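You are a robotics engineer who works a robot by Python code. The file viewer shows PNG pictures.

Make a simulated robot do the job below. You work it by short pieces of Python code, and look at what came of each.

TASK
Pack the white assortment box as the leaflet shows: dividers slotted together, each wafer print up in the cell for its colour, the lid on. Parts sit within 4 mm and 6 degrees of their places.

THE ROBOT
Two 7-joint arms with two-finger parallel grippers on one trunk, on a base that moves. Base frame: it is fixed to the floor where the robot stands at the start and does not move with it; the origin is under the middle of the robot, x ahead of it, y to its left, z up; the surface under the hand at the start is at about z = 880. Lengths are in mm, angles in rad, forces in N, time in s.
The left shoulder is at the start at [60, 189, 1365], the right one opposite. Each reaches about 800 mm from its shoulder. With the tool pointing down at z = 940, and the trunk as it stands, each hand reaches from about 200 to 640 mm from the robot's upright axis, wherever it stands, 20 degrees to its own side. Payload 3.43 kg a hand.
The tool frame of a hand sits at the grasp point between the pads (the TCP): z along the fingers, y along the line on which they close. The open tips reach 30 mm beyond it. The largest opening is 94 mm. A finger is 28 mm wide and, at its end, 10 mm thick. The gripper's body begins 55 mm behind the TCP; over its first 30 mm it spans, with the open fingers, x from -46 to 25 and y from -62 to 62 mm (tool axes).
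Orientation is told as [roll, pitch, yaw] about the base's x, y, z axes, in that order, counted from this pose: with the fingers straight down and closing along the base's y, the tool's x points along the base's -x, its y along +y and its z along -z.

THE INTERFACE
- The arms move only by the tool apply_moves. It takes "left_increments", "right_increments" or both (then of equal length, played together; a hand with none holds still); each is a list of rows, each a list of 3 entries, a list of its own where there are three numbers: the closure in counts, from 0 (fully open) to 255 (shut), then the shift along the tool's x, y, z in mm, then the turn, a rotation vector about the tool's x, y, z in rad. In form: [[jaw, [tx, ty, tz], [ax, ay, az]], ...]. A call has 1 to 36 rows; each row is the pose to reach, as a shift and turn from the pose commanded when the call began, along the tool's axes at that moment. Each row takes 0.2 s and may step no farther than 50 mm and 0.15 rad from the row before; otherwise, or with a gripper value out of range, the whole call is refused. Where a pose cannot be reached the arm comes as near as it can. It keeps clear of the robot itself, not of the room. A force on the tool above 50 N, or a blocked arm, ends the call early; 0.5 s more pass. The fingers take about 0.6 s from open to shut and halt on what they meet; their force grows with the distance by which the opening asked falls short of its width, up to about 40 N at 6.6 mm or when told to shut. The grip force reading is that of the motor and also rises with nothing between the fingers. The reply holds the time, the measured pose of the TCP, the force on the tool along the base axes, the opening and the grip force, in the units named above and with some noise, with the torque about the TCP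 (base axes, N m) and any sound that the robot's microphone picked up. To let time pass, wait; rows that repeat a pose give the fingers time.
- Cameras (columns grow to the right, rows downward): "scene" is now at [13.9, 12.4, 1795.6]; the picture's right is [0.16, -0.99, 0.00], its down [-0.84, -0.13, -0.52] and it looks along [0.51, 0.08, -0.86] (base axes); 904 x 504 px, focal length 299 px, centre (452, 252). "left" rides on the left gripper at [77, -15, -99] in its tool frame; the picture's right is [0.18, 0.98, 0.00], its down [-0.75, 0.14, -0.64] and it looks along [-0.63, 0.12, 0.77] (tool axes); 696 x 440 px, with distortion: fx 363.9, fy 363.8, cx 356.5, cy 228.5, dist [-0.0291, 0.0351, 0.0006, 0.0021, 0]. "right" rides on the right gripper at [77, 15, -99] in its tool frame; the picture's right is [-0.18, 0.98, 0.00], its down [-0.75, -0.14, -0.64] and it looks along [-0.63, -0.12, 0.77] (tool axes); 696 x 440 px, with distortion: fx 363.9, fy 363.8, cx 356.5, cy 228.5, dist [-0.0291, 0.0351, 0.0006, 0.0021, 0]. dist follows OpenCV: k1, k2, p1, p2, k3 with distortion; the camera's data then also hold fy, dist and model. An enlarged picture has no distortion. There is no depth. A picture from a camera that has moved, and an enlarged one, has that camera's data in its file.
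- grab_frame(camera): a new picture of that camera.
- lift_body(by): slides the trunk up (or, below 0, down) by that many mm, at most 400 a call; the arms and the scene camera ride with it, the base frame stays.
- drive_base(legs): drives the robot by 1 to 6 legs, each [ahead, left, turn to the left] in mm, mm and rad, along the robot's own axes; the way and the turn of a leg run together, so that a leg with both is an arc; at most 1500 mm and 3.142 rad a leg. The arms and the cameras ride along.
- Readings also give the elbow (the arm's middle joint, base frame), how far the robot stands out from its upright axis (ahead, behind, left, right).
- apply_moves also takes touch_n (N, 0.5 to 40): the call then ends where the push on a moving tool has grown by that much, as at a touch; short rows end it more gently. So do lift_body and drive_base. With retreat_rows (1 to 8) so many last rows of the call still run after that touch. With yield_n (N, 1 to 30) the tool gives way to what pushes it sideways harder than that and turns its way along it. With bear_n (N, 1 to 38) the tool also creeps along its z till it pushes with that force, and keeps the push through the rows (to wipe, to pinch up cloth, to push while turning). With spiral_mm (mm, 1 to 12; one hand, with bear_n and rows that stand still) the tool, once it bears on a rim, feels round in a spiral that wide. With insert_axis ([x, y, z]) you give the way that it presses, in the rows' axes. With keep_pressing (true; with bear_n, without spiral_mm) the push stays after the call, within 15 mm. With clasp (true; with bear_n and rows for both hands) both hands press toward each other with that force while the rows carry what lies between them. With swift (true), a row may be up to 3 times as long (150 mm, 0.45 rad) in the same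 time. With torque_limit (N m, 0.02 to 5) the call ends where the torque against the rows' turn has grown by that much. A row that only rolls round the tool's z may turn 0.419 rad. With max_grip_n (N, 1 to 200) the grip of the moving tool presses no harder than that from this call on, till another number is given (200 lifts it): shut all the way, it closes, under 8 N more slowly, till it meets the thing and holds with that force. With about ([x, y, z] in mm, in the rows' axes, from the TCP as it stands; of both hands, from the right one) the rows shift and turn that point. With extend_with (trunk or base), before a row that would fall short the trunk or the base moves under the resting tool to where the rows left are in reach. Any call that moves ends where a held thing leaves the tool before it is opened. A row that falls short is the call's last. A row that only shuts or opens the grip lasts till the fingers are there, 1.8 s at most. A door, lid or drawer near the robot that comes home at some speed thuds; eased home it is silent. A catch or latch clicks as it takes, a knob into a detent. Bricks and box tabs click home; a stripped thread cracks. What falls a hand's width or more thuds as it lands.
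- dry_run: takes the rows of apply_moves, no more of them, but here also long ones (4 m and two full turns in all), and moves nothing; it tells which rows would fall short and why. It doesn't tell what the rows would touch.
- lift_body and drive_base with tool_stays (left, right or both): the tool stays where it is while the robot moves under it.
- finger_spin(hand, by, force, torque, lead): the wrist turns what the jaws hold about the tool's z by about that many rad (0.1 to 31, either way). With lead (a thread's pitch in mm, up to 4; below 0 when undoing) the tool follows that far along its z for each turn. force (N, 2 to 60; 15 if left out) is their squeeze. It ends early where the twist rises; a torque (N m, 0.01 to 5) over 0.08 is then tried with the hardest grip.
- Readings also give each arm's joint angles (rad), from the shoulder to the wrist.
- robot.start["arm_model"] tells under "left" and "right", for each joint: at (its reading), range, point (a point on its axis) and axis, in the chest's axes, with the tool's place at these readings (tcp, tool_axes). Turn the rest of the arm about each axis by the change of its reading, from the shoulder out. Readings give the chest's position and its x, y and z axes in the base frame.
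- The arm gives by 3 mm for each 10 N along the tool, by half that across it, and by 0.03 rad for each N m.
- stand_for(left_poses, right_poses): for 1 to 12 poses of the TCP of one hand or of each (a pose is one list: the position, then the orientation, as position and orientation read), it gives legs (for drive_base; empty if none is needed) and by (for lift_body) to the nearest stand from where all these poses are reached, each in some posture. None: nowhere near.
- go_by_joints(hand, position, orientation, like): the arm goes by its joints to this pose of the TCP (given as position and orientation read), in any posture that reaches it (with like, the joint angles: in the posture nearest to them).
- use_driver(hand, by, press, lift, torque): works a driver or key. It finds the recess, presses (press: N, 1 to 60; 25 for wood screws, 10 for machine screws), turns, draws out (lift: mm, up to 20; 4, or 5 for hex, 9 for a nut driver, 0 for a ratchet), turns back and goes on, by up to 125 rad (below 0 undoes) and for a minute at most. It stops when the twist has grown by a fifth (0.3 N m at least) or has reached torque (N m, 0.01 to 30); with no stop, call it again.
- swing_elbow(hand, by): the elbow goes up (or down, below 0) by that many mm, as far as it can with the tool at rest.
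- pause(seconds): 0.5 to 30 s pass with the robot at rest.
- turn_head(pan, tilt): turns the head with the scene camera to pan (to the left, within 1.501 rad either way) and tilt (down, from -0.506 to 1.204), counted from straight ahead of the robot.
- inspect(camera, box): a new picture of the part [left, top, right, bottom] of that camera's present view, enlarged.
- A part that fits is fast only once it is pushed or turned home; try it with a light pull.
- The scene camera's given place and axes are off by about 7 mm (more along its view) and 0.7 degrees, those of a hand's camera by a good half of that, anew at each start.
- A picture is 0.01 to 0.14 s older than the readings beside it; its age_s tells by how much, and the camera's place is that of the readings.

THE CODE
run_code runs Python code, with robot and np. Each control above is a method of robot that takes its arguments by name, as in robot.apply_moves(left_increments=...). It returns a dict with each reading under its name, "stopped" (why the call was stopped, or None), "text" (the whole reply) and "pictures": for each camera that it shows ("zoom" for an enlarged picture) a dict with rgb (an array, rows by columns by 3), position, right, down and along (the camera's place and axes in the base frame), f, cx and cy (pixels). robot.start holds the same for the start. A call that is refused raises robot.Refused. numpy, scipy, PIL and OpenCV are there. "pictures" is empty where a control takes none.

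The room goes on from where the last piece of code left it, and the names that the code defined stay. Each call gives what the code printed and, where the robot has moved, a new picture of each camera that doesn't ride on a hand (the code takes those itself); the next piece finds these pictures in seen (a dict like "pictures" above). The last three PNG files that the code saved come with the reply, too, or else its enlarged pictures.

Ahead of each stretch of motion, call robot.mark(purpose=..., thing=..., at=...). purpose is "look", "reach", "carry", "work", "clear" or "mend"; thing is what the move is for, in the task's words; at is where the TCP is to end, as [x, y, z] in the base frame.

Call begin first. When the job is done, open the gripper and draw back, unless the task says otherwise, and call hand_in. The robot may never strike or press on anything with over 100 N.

Request:
begin()

```text
The code runs in /workdir/runs/start0.
time_s: 0.0
left_position: [424.9, 309.5, 1185.3]
left_orientation: [-0.001, 0.002, -0.001]
left_wrist_force: [0.1, 0.2, 0.7]
left_moment: [-0.01, 0.02, 0.0]
left_grip_width: 93.9
left_gripper_force: 0.1
left_joint angles: [0.319, 0.49, 0.244, 1.838, -0.002, 0.567, -0.318]
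left_elbow: [256.1, 255.7, 1600.0]
right_position: [332.3, -108.9, 1202.0]
right_orientation: [-0.001, 0.001, 0.001]
right_wrist_force: [0.4, -0.4, -0.2]
right_moment: [-0.01, -0.02, 0.0]
right_grip_width: 93.7
right_gripper_force: 0.0
right_joint angles: [-0.284, 0.169, 0.379, 2.168, 0.0, 0.426, 0.284]
right_elbow: [193.7, -150.4, 1638.6]
trunk travel left (down, up): [-937.0, 53.0]
robot x, y, heading: [-1.4, -4.0, 0.004]
stands out: [476.0, 230.0, 372.0, 269.0]
chest position: [2.3, 1.5, 1364.2]
chest axes: [[1.0, 0.0, -0.0014], [0.0, 1.0, -0.0006], [0.0014, 0.0006, 1.0]]
head pan, tilt: [0.157, 1.025]
at 0 s; pictures: scene
```

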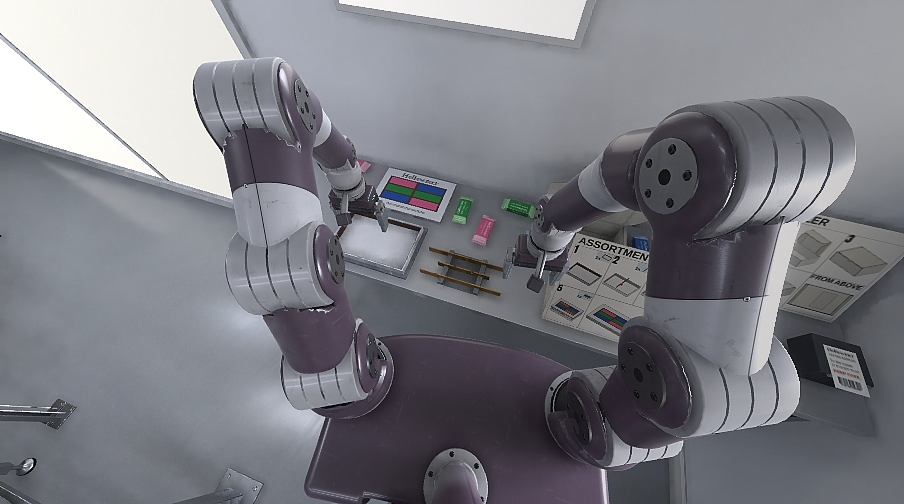

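```python
from PIL import Image
import cv2
def save(p,name,scale=1):
    im=Image.fromarray(p['rgb'].astype(np.uint8))
    if scale!=1: im=im.resize((int(im.width*scale),int(im.height*scale)),Image.LANCZOS)
    im.save(name)
L0=robot.grab_frame(camera='left')['pictures']['left']
R0=robot.grab_frame(camera='right')['pictures']['right']
Z=robot.inspect(camera='scene',box=[320,140,660,340])['pictures']['zoom']
save(L0,'l.png',1.5);save(R0,'r.png',1.5);save(Z,'z.png')
print({k:v for k,v in L0.items() if k!='rgb'})
print({k:v for k,v in Z.items() if k!='rgb'},Z['rgb'].shape)
print(robot.start.keys())
print(robot.start['arm_model'])
```

```text
{'position': array([ 348.9,  294.4, 1283.5]), 'right': array([-1.843e-01,  9.829e-01, -6.000e-04]), 'down': array([0.7542, 0.1418, 0.6413]), 'along': array([ 0.6303,  0.1177, -0.7673]), 'f': 363.9, 'cx': 356.5, 'cy': 228.5, 'fy': 363.8, 'dist': array([-0.0291,  0.0351,  0.0006,  0.0021,  0.    ]), 'model': 'radial', 'age_s': 0.093}
{'position': array([  13.9,   12.4, 1795.6]), 'right': array([ 1.572e-01, -9.876e-01,  4.000e-04]), 'down': array([-0.8448, -0.1347, -0.5178]), 'along': array([ 0.5114,  0.0811, -0.8555]), 'f': 752.8, 'cx': 356.2, 'cy': 282.2, 'age_s': 0.089} (504, 904, 3)
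dict_keys(['stopped', 'text', 'time_s', 'left_position', 'left_orientation', 'left_wrist_force', 'left_moment', 'left_grip_width', 'left_gripper_force', 'left_joint angles', 'left_elbow', 'right_position', 'right_orientation', 'right_wrist_force', 'right_moment', 'right_grip_width', 'right_gripper_force', 'right_joint angles', 'right_elbow', 'trunk travel left (down, up)', 'robot x, y, heading', 'stands out', 'chest position', 'chest axes', 'head pan, tilt', 'pictures', 'arm_model'])
{'left': {'at': [0.31974, 0.48991, 0.24452, 1.83731, -0.0014, 0.56776, -0.31835], 'range': [[-2.25147, 2.25147], [-0.31416, 2.70526], [-0.45379, 1.65806], [0.03491, 2.56563], [-2.86234, 2.86234], [-2.00713, 0.95993], [-3.00197, 3.00197]], 'point': [[58.2, 188.1, -99.4], [58.1, 188.0, 0.6], [128.8, 211.4, 140.8], [254.1, 252.9, 235.6], [326.2, 276.8, 181.5], [420.7, 308.1, 26.8], [420.9, 308.2, -43.2]], 'axis': [[-0.0014, -0.0006, 1.0], [-0.3143, 0.9493, 0.0001], [-0.3143, 0.9493, 0.0001], [-0.3143, 0.9493, 0.0001], [-0.5134, -0.1701, 0.8411], [-0.3132, 0.9497, 0.0009], [-0.0033, -0.002, 1.0]], 'slides': [False, False, False, False, False, False, False], 'tcp': [421.3, 308.5, -178.2], 'tool_axes': [[-1.0, -0.0003, -0.0033], [-0.0003, 1.0, 0.002], [0.0033, 0.002, -1.0]]}, 'right': {'at': [-0.28466, 0.16912, 0.37943, 2.16752, -0.00017, 0.42499, 0.28484], 'range': [[-2.25147, 2.25147], [-0.31416, 2.70526], [-0.45379, 1.65806], [0.03491, 2.56563], [-2.86234, 2.86234], [-2.00713, 0.95993], [-3.00197, 3.00197]], 'point': [[58.2, -189.6, -99.6], [58.1, -189.6, 0.4], [83.5, -182.2, 156.9], [191.2, -150.7, 274.5], [255.9, -131.8, 210.0], [329.0, -110.4, 42.6], [329.1, -110.4, -27.4]], 'axis': [[0.0014, 0.0006, -1.0], [-0.2808, 0.9598, 0.0002], [-0.2808, 0.9598, 0.0002], [-0.2808, 0.9598, 0.0002], [0.3973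, 0.1164, -0.9103], [-0.281, 0.9597, 0.0001], [0.0018, 0.0006, -1.0]], 'slides': [False, False, False, False, False, False, False], 'tcp': [329.4, -110.3, -162.4], 'tool_axes': [[-1.0, 0.0, -0.0018], [0.0, 1.0, 0.0006], [0.0018, 0.0006, -1.0]]}}
at 0 s; pictures: l.png, r.png, z.png
```

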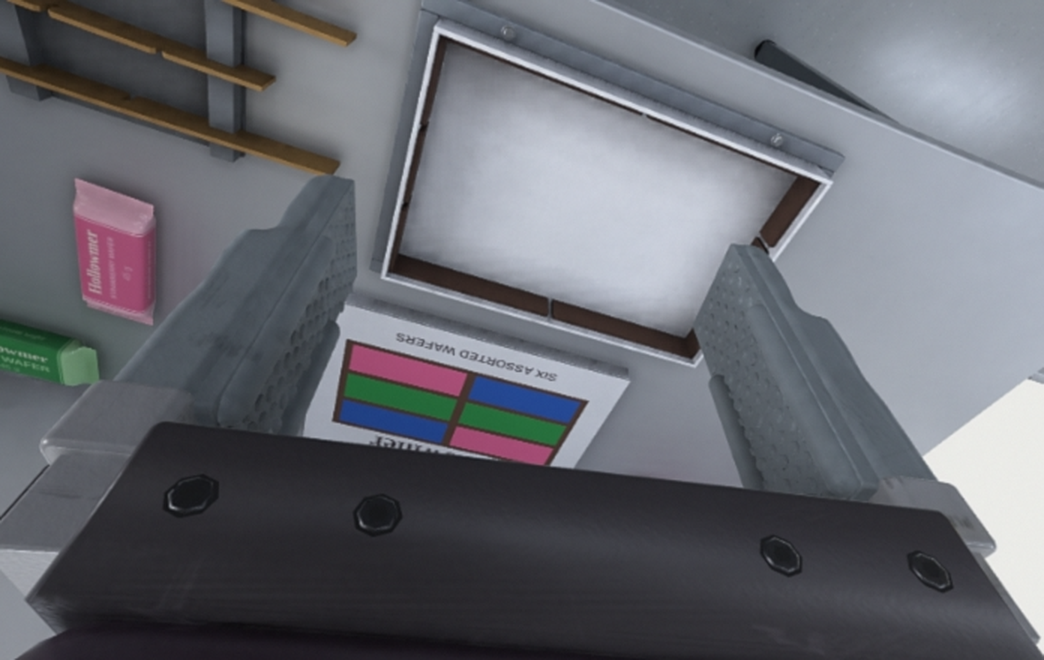

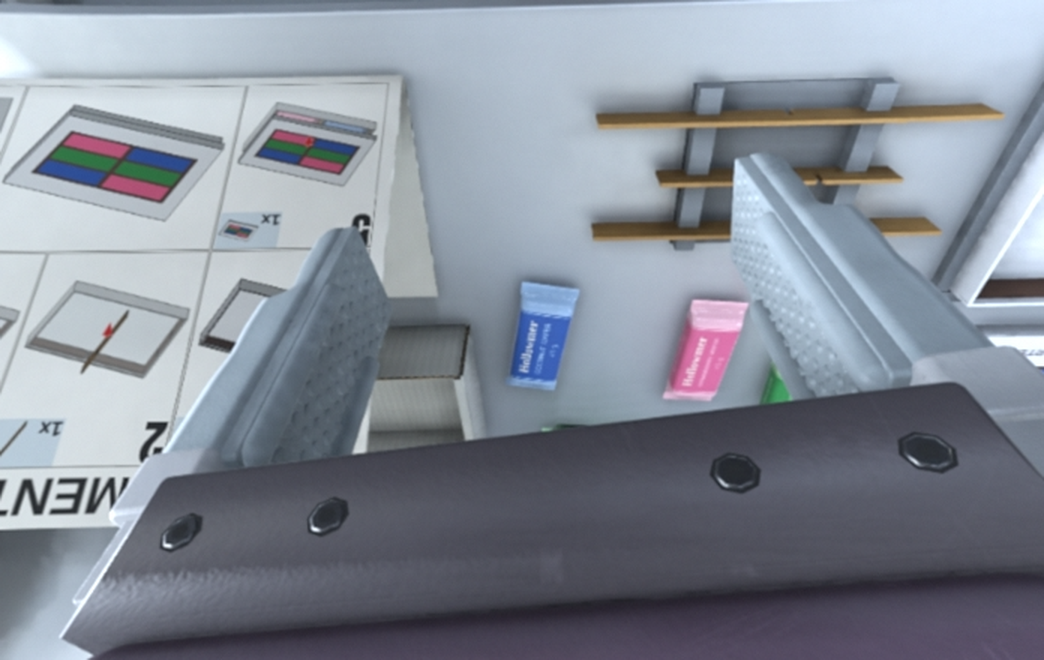

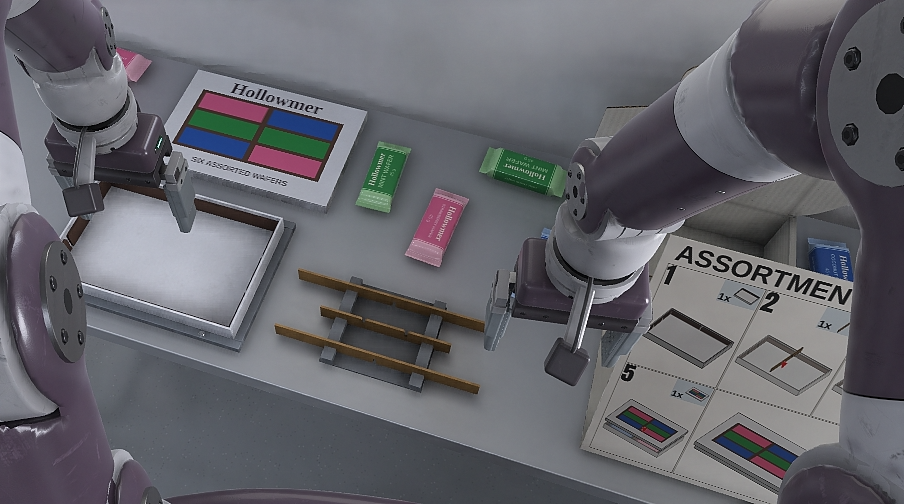

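```python
Z1=robot.inspect(camera='scene',box=[530,220,670,345])['pictures']['zoom']
Z2=robot.inspect(camera='right',box=[0,30,300,370])['pictures']['zoom']
Z3=robot.inspect(camera='scene',box=[740,190,904,430])['pictures']['zoom']
save(Z1,'a.png',1.5);
Image.fromarray(Z2['rgb'][::-1,::-1].astype(np.uint8)).resize((Z2['rgb'].shape[1]*2,Z2['rgb'].shape[0]*2),Image.LANCZOS).save('b.png')
save(Z3,'c.png',1.5)
```

```text
at 0 s; pictures: a.png, b.png, c.png
```

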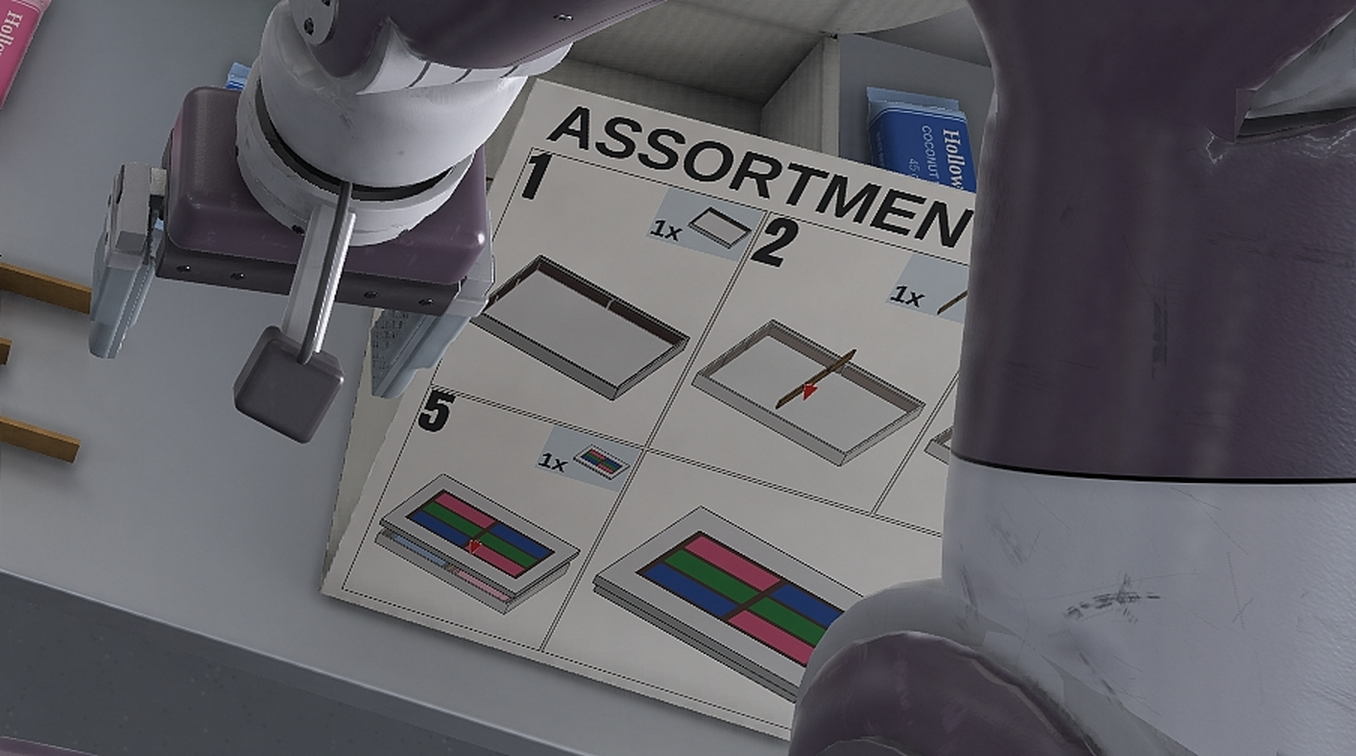

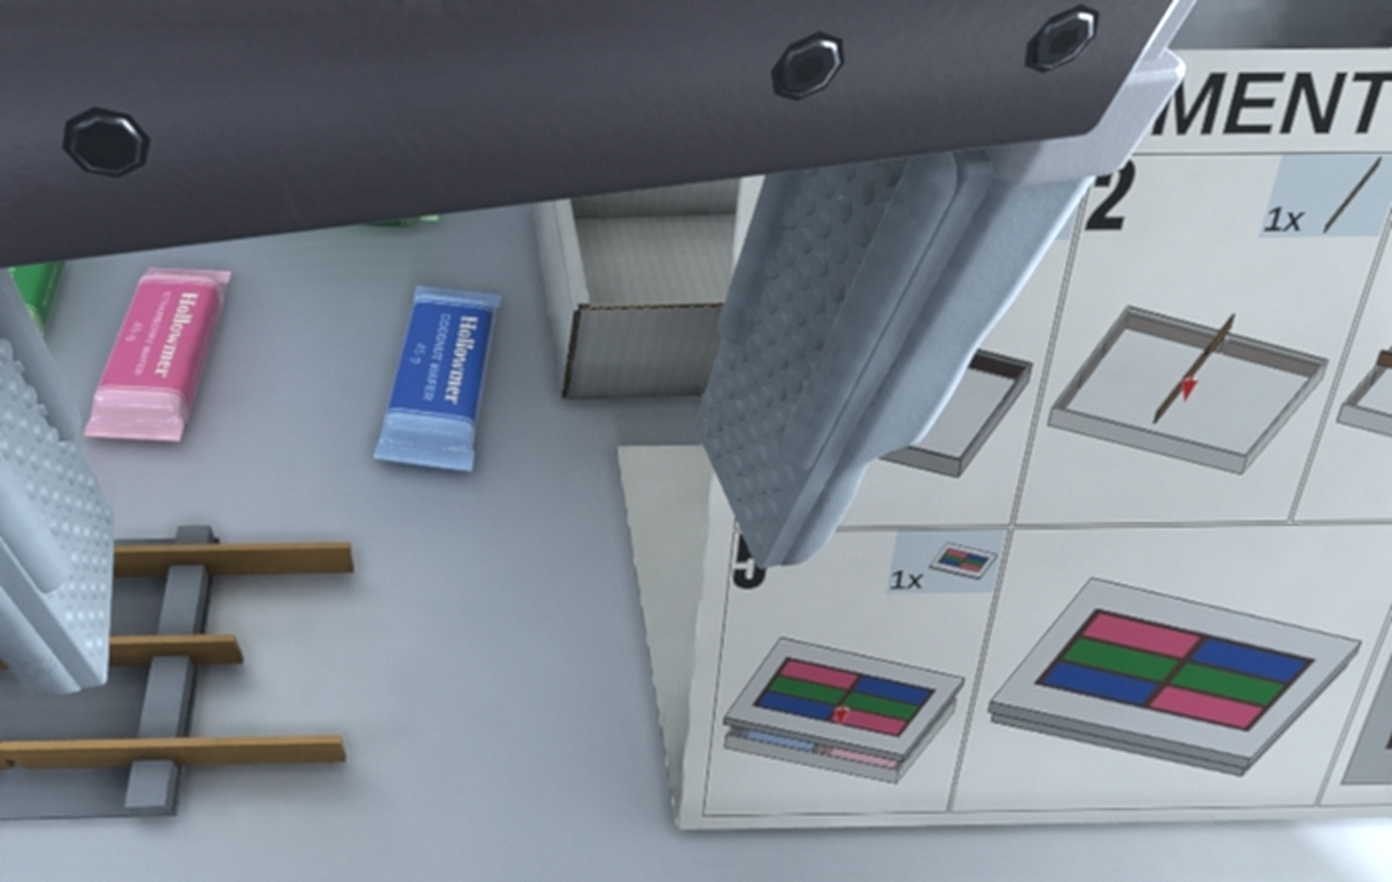

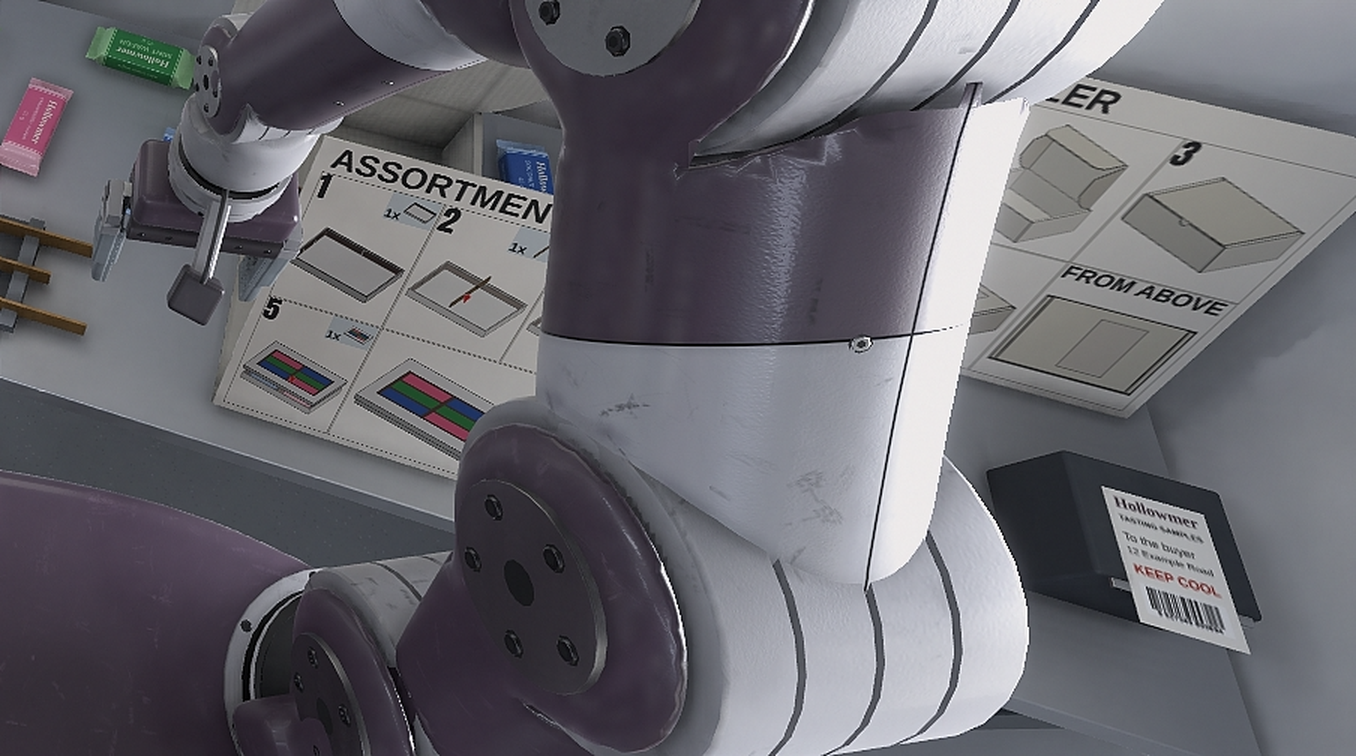

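```python
def proj(p,P):
    P=np.asarray(P,float); d=P-p['position']
    x=d@p['right'];y=d@p['down'];z=d@p['along']
    x=x/z;y=y/z
    if 'dist' in p and p.get('dist') is not None:
        k1,k2,p1,p2,k3=p['dist'];r2=x*x+y*y
        f=1+k1*r2+k2*r2*r2+k3*r2**3
        x,y=x*f+2*p1*x*y+p2*(r2+2*x*x), y*f+p1*(r2+2*y*y)+2*p2*x*y
    u=p['f']*x+p['cx'];v=p.get('fy',p['f'])*y+p['cy']
    u=np.where(z>0,u,-1e4)
    return np.stack([u,v],-1)
def ray(p,u,v):
    if 'dist' in p and p.get('dist') is not None:
        K=np.array([[p['f'],0,p['cx']],[0,p.get('fy',p['f']),p['cy']],[0,0,1]])
        x,y=cv2.undistortPoints(np.array([[[u,v]]],float),K,np.array(p['dist'],float))[0,0]
    else:
        x=(u-p['cx'])/p['f'];y=(v-p['cy'])/p.get('fy',p['f'])
    d=p['right']*x+p['down']*y+p['along']
    return np.array(p['position'],float),d/np.linalg.norm(d)
def onz(p,u,v,z):
    o,d=ray(p,u,v); return o+d*(z-o[2])/d[2]
def tri(obs):
    A=np.zeros((3,3));b=np.zeros(3);rs=[]
    for p,u,v in obs:
        o,d=ray(p,u,v);M=np.eye(3)-np.outer(d,d);A+=M;b+=M@o;rs.append((M,o))
    X=np.linalg.solve(A,b)
    return X,[round(float(np.linalg.norm(M@(X-o))),1) for M,o in rs]
def top(p,z,x0,x1,y0,y1,s=3,grid=20,name=None):
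    # picture: up=+x, left=+y
    H=int((x1-x0)*s);W=int((y1-y0)*s)
    xs=x1-(np.arange(H)+.5)/s;ys=y1-(np.arange(W)+.5)/s
    X,Y=np.meshgrid(xs,ys,indexing='ij')
    uv=proj(p,np.stack([X,Y,np.full_like(X,z)],-1)).astype(np.float32)
    im=cv2.remap(np.ascontiguousarray(p['rgb'].astype(np.uint8)),uv[...,0],uv[...,1],cv2.INTER_CUBIC)
    if grid:
        ov=im.copy()
        for x in range(int(np.ceil(x0/grid))*grid,int(x1)+1,grid):
            r=int(round((x1-x)*s-.5));cv2.line(ov,(0,r),(W,r),(255,255,0),1)
        for y in range(int(np.ceil(y0/grid))*grid,int(y1)+1,grid):
            c=int(round((y1-y)*s-.5));cv2.line(ov,(c,0),(c,H),(255,255,0),1)
        im=cv2.addWeighted(ov,.25,im,.75,0)
        for x in range(int(np.ceil(x0/grid))*grid,int(x1)+1,grid):
            r=int((x1-x)*s);cv2.putText(im,str(x),(0,r-2),0,.4,(255,255,0),1)
        for y in range(int(np.ceil(y0/grid))*grid,int(y1)+1,grid):
            c=int((y1-y)*s);cv2.putText(im,str(y),(c+1,12),0,.4,(255,255,0),1)
    if name: Image.fromarray(im).save(name)
    return im
np.set_printoptions(precision=2,suppress=True)
S0=robot.start['pictures']['scene']
ZZ=robot.inspect(camera='scene',box=[300,130,700,350])['pictures']['zoom']
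top(ZZ,880,200,750,-550,550,1.3,50,'a.png')
top(L0,880,250,650,-50,550,2.2,50,'b.png')
top(R0,880,250,650,-350,250,2.2,50,'c.png')
```

```text
at 0 s; pictures: a.png, b.png, c.png
```

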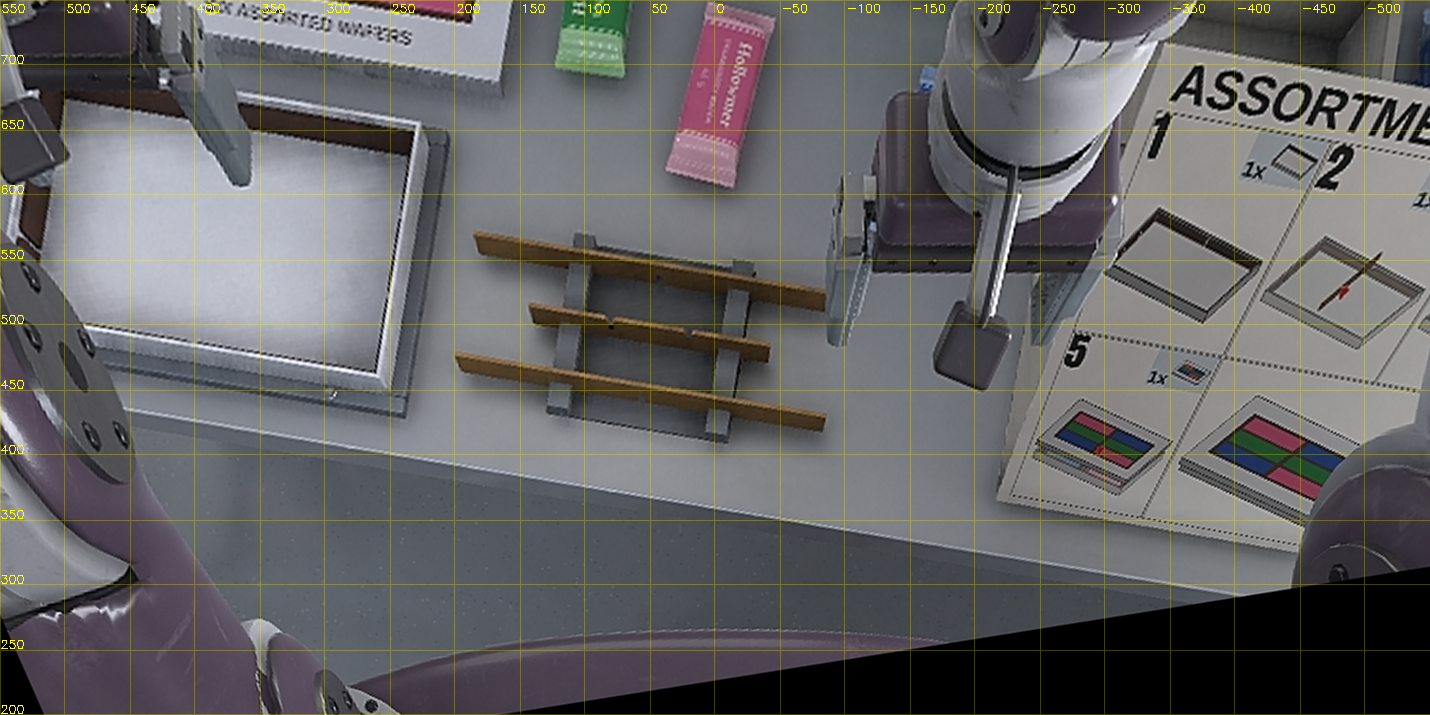

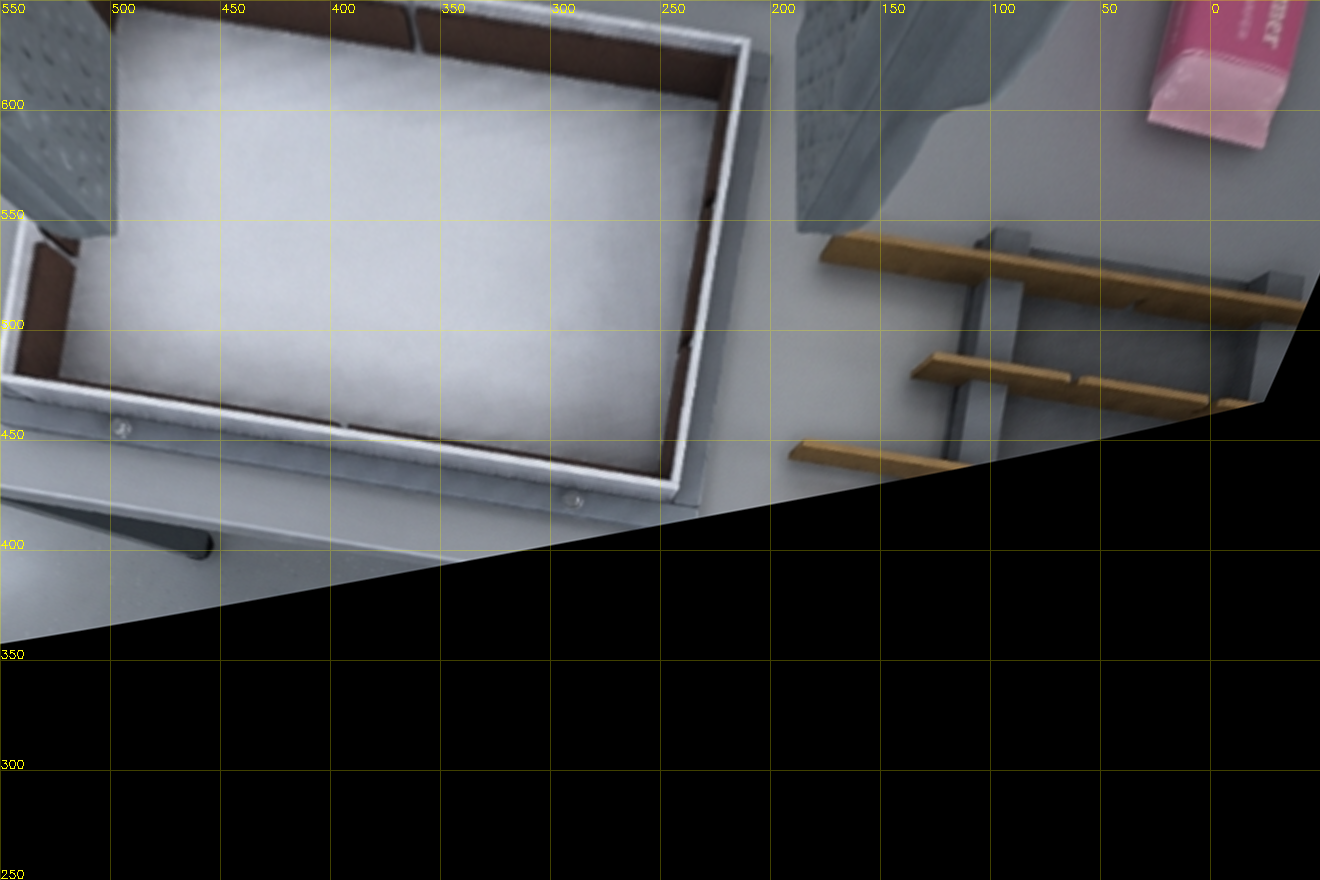

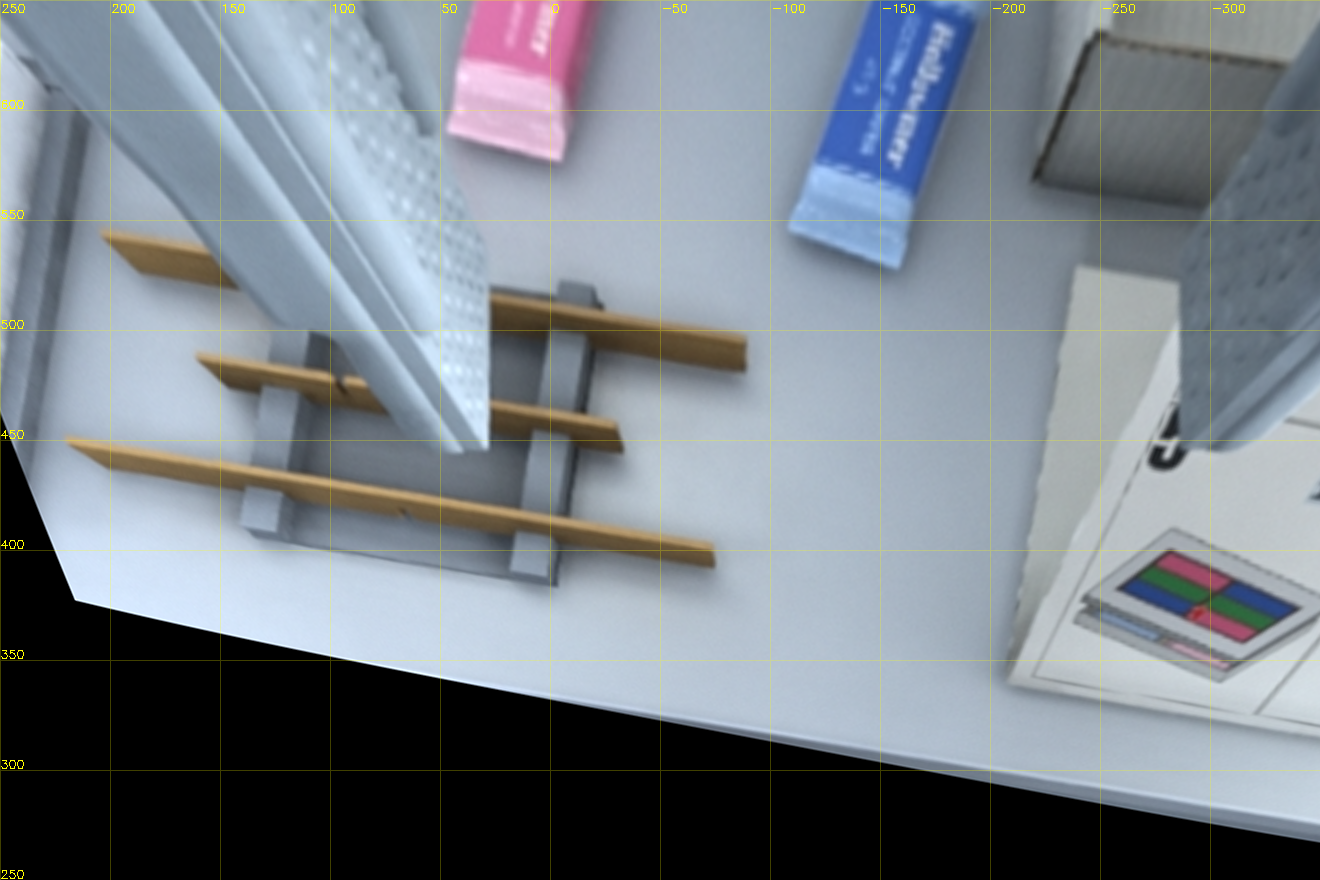

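```python
top(ZZ,880,300,1000,-650,800,1.0,50,'a.png')
def tp(p,x,y,z=880): 
    u,v=proj(p,[x,y,z]); return (p,u,v)
def T(px,py,x1,y1,s): return x1-(py+.5)/s, y1-(px+.5)/s
pts={'pinkL':((667,173),(1148,121),(447,133)),'pinkR':((734,186),(1265,148),(563,161)),
 'shortTopL':((529,303),(934,353),(195,353)),'nearTopL':((455,353),(806,441),(66,437))}
for k,(a,b,c) in pts.items():
    A=tp(ZZ,*T(*a,750,550,1.3));B=tp(L0,*T(*b,650,550,2.2));C=tp(R0,*T(*c,650,250,2.2))
    print(k,tri([B,C]),tri([A,B,C]))
Z4=robot.inspect(camera='scene',box=[405,235,515,305])['pictures']['zoom'];save(Z4,'b.png',1.5)
Z5=robot.inspect(camera='scene',box=[330,150,480,240])['pictures']['zoom'];save(Z5,'c.png',1.5)
```

```text
pinkL (array([580.29,  41.03, 897.03]), [3.5, 3.5]) (array([587.56,  39.04, 898.72]), [14.2, 3.6, 10.8])
pinkR (array([568.52,  -9.75, 896.74]), [3.7, 3.7]) (array([576.12, -11.56, 899.01]), [15.4, 4.0, 11.5])
shortTopL (array([474.11, 140.57, 914.03]), [3.2, 3.2]) (array([479.33, 139.03, 919.16]), [14.0, 4.0, 10.2])
nearTopL (array([437.92, 193.7 , 914.84]), [2.7, 2.7]) (array([442.54, 192.11, 921.33]), [13.1, 4.2, 9.5])
at 0 s; pictures: a.png, b.png, c.png
```

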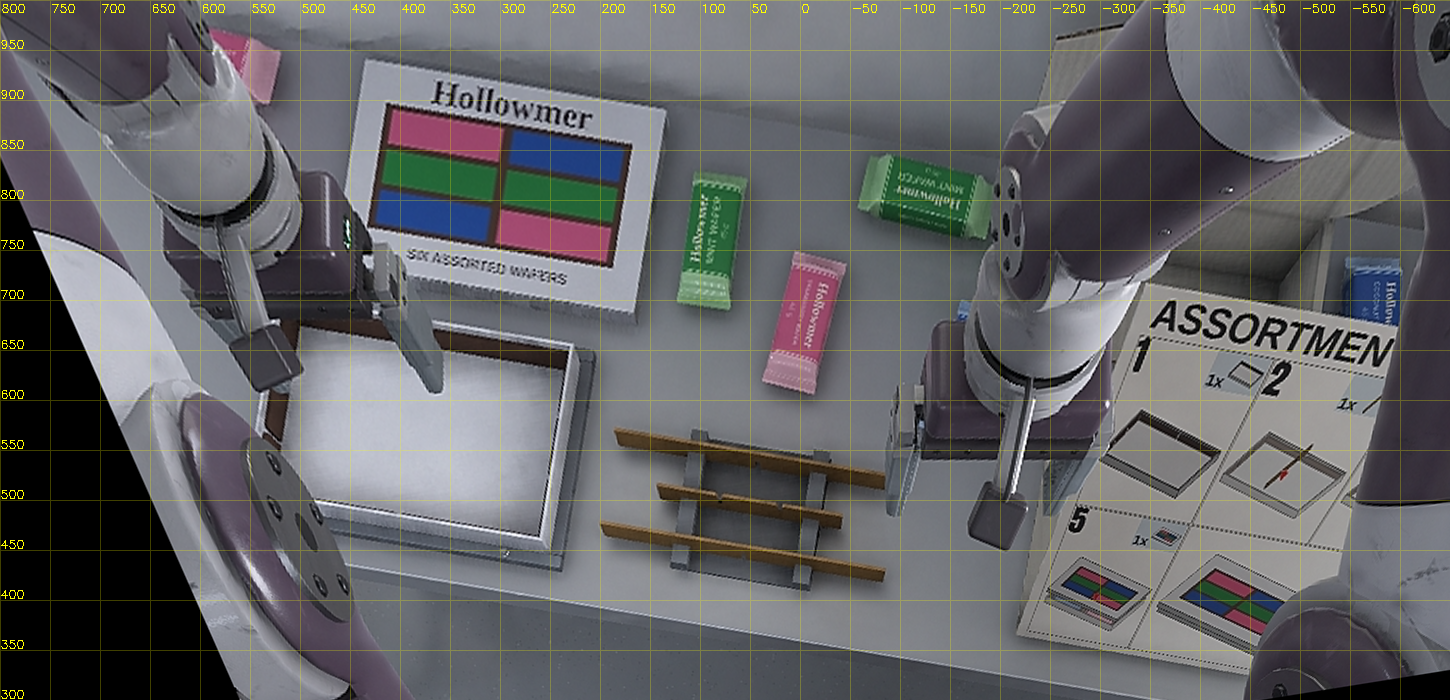

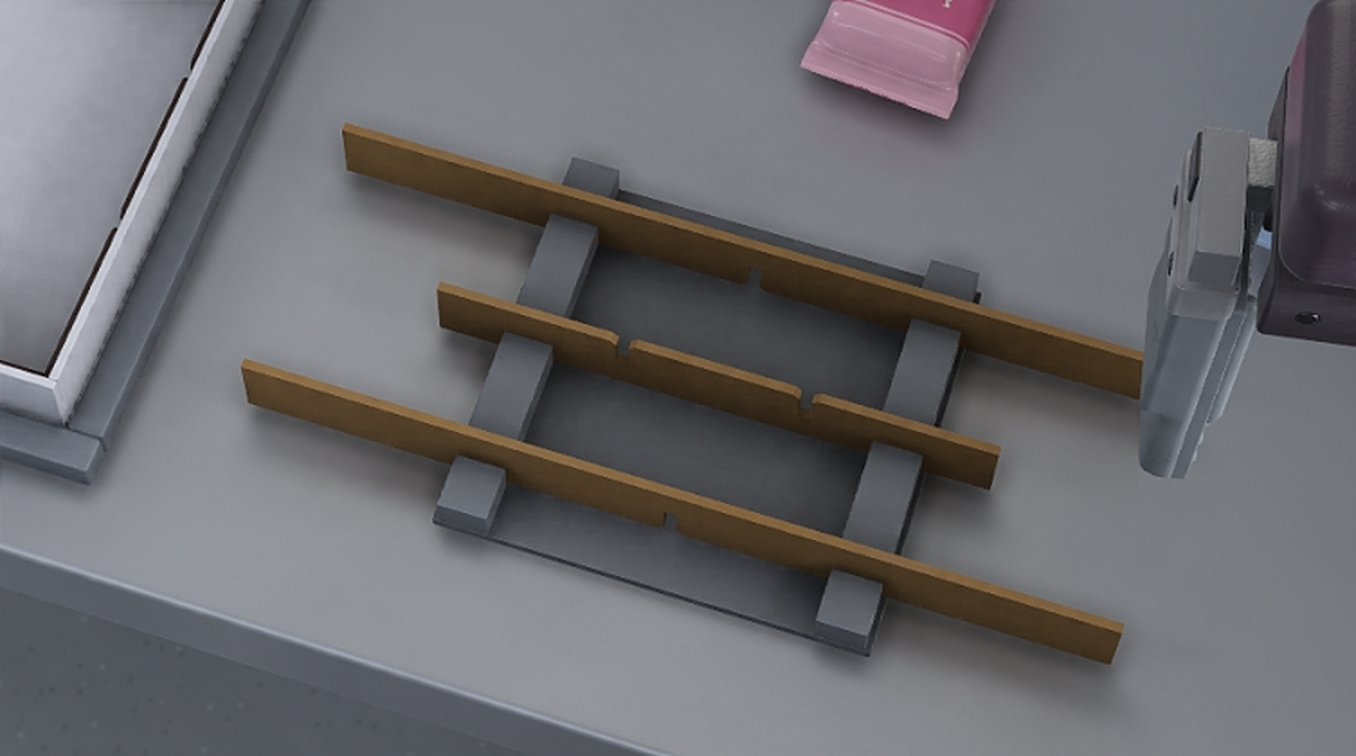

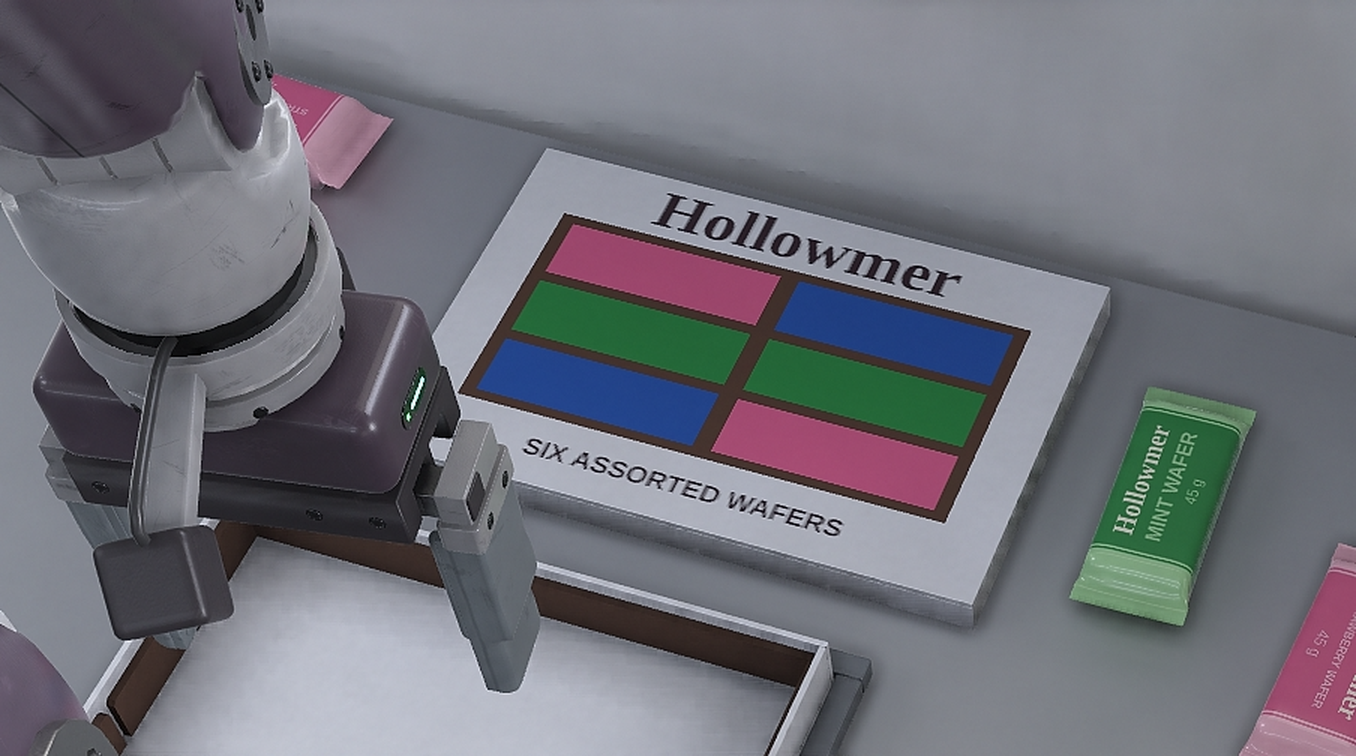

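```python
def insp(cam,box):
    r=robot.inspect(camera=cam,box=[int(round(b)) for b in box]); p=r['pictures']['zoom']
    p['cam']=cam; p['rd']={k:v for k,v in r.items() if k not in('pictures','text')}
    return p
def grab(cam):
    r=robot.grab_frame(camera=cam); p=r['pictures'][cam]
    p['cam']=cam; p['rd']={k:v for k,v in r.items() if k not in('pictures','text')}
    return p
La=insp('left',[240,0,580,250]);save(La,'a.png',2)
Lb=insp('left',[330,180,410,235]);save(Lb,'b.png',1.5)
Lc=insp('left',[0,0,250,130]);save(Lc,'c.png',2)
print(La['rd'])
for p in(La,Lb,Lc,L0):print(p['position'],p['along']*1000,p['f'],p['cx'],p['cy'],p['rgb'].shape)
```

```text
{'stopped': None, '1.75 times; it has an f, cx and cy of its own': ''}
[ 348.9  294.4 1283.5] [ 630.3  117.7 -767.3] 636.1 255.1 402.7 (441, 696, 3)
[ 348.9  294.4 1283.5] [ 630.3  117.7 -767.3] 2913.1 239.9 388.7 (441, 696, 3)
[ 348.9  294.4 1283.5] [ 630.3  117.7 -767.3] 1016.9 995.5 648.0 (441, 696, 3)
[ 348.9  294.4 1283.5] [ 630.3  117.7 -767.3] 363.9 356.5 228.5 (440, 696, 3)
at 0 s; pictures: a.png, b.png, c.png
```

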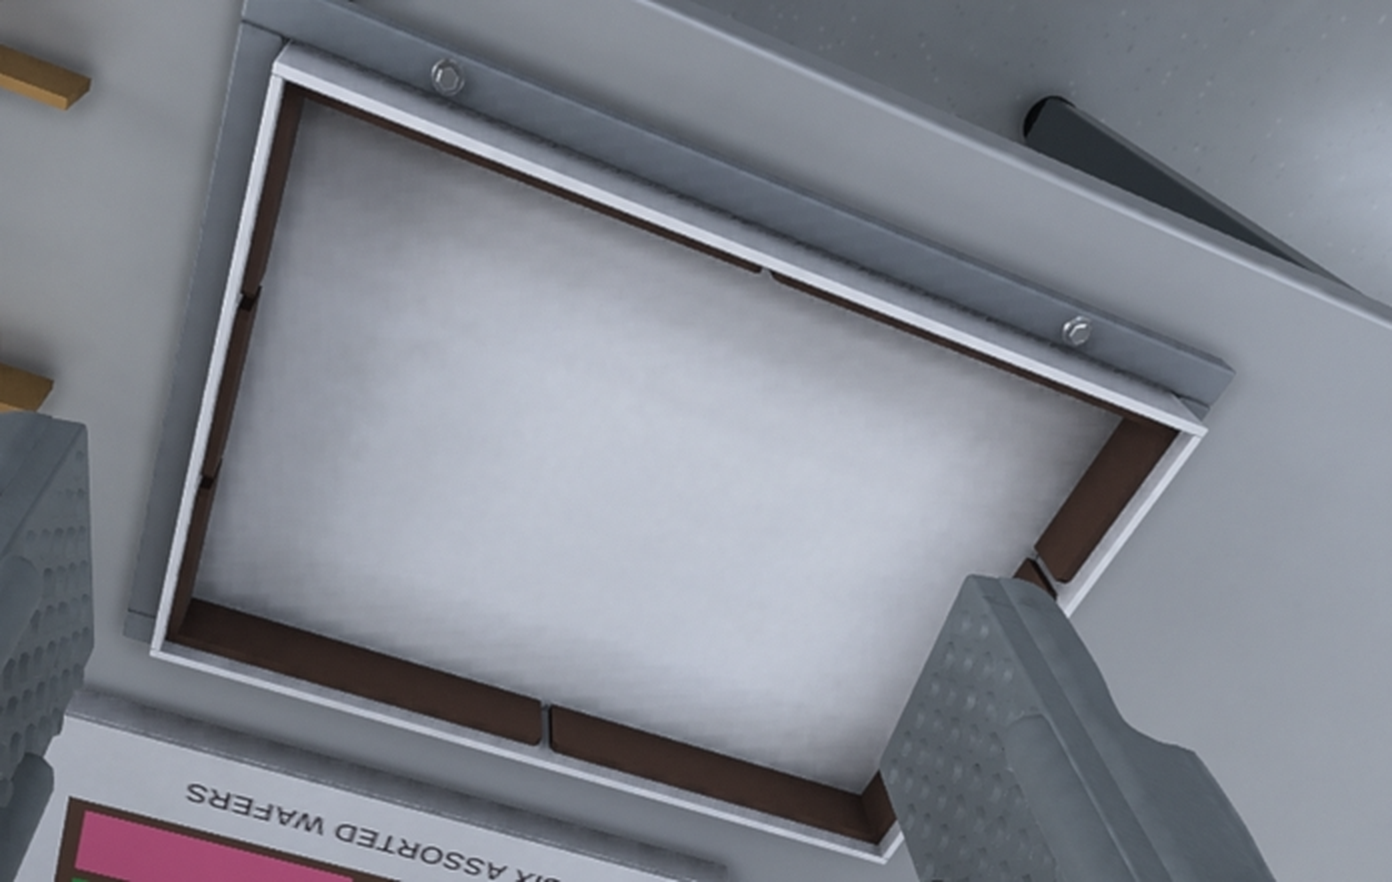

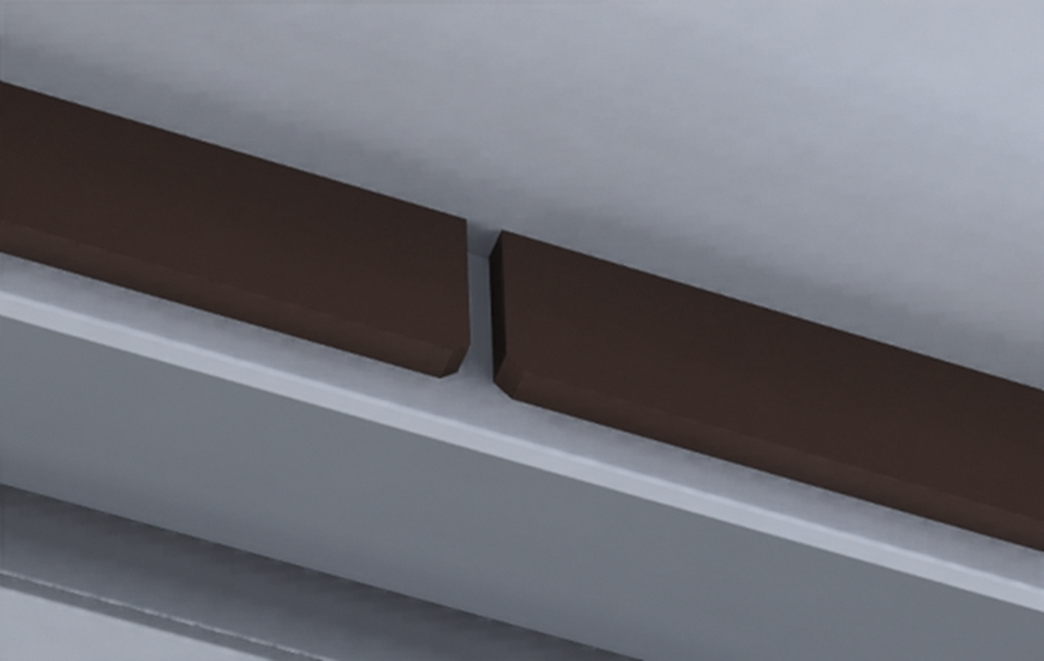

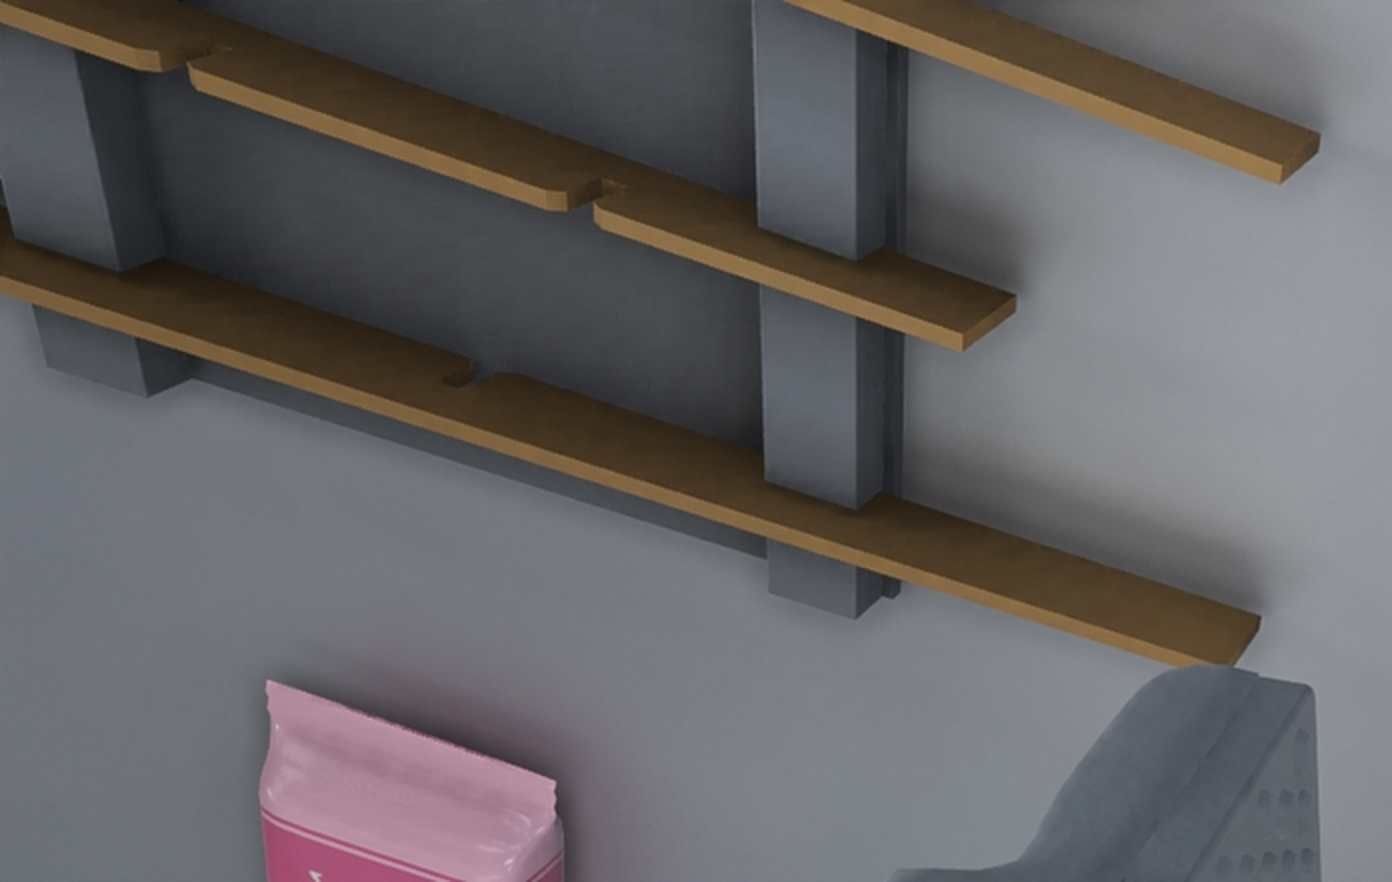

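```python
import time
from scipy.spatial.transform import Rotation as Rot, Slerp
def hires(cam,zoom=4,box=None):
    b=grab(cam);H,W=b['rgb'].shape[:2]
    if box is None: box=[0,0,W,H]
    x0,y0,x1,y1=box
    tw,th=W/zoom,H/zoom
    nx=max(1,int(np.ceil((x1-x0-tw)/(tw*.88)))+1);ny=max(1,int(np.ceil((y1-y0-th)/(th*.85)))+1)
    F=b['f']*zoom;CX=(b['cx']-x0)*zoom;CY=(b['cy']-y0)*zoom
    OW,OH=int((x1-x0)*zoom),int((y1-y0)*zoom)
    acc=np.zeros((OH,OW,3),np.float32);wt=np.zeros((OH,OW),np.float32)
    for l in np.linspace(x0,max(x0,x1-tw),nx):
        for t in np.linspace(y0,max(y0,y1-th),ny):
            z=insp(cam,[l,t,min(W,l+tw),min(H,t+th)])
            s=F/z['f']
            # pixel index i has coordinate i+0.5
            M=np.array([[s,0,CX-.5+s*(.5-z['cx'])],[0,s,CY-.5+s*(.5-z['cy'])]])
            h,w=z['rgb'].shape[:2]
            m=np.minimum.outer(np.minimum(np.arange(h),np.arange(h)[::-1]),np.minimum(np.arange(w),np.arange(w)[::-1])).astype(np.float32)
            m=np.clip(m-1,0,40)
            mm=cv2.warpAffine(m,M,(OW,OH))
            acc+=cv2.warpAffine(z['rgb'].astype(np.float32),M,(OW,OH))*mm[...,None];wt+=mm
    out={k:b[k] for k in('position','right','down','along','cam','rd')}
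    out.update(rgb=np.clip(acc/np.maximum(wt,1e-6)[...,None],0,255).astype(np.uint8),f=F,cx=CX-.5,cy=CY-.5,base=b)
    return out
t=time.time()
HL0=hires('left',3,[0,0,696,330]);HR0=hires('right',3,[0,0,696,330]);HS0=hires('scene',5,[320,150,660,330])
print(time.time()-t, HL0['rd'].keys())
save(HS0,'a.png')
TH=np.radians(-9.5)
U=np.array([np.cos(TH),np.sin(TH),0]);V=np.array([-np.sin(TH),np.cos(TH),0]);EZ=np.array([0,0,1.])
def W(u,v,z): return U*u+V*v+EZ*z
def UV(P): P=np.asarray(P,float);return np.array([P@U,P@V,P@EZ]).T
print(W(90,400,0))
r=robot.stand_for(right_poses=[list(W(446,130,930))+[0,0,TH+np.pi/2],list(W(468,463,930))+[0,0,TH],list(W(498,463,930))+[0,0,TH+np.pi/2],list(W(780,4,915))+[0,0,TH+np.pi/2]],left_poses=[list(W(791,725,915))+[0,0,TH-np.pi/2]])
print(r['text'])
```

```text
35.13240456581116 dict_keys(['stopped', 'taken'])
[154.78 379.66   0.  ]
legs: [[300.0, 300.0, 0.0], [0.0, 0.0, -0.262]]
by: -100.0
at 0 s; pictures: scene, a.png
```

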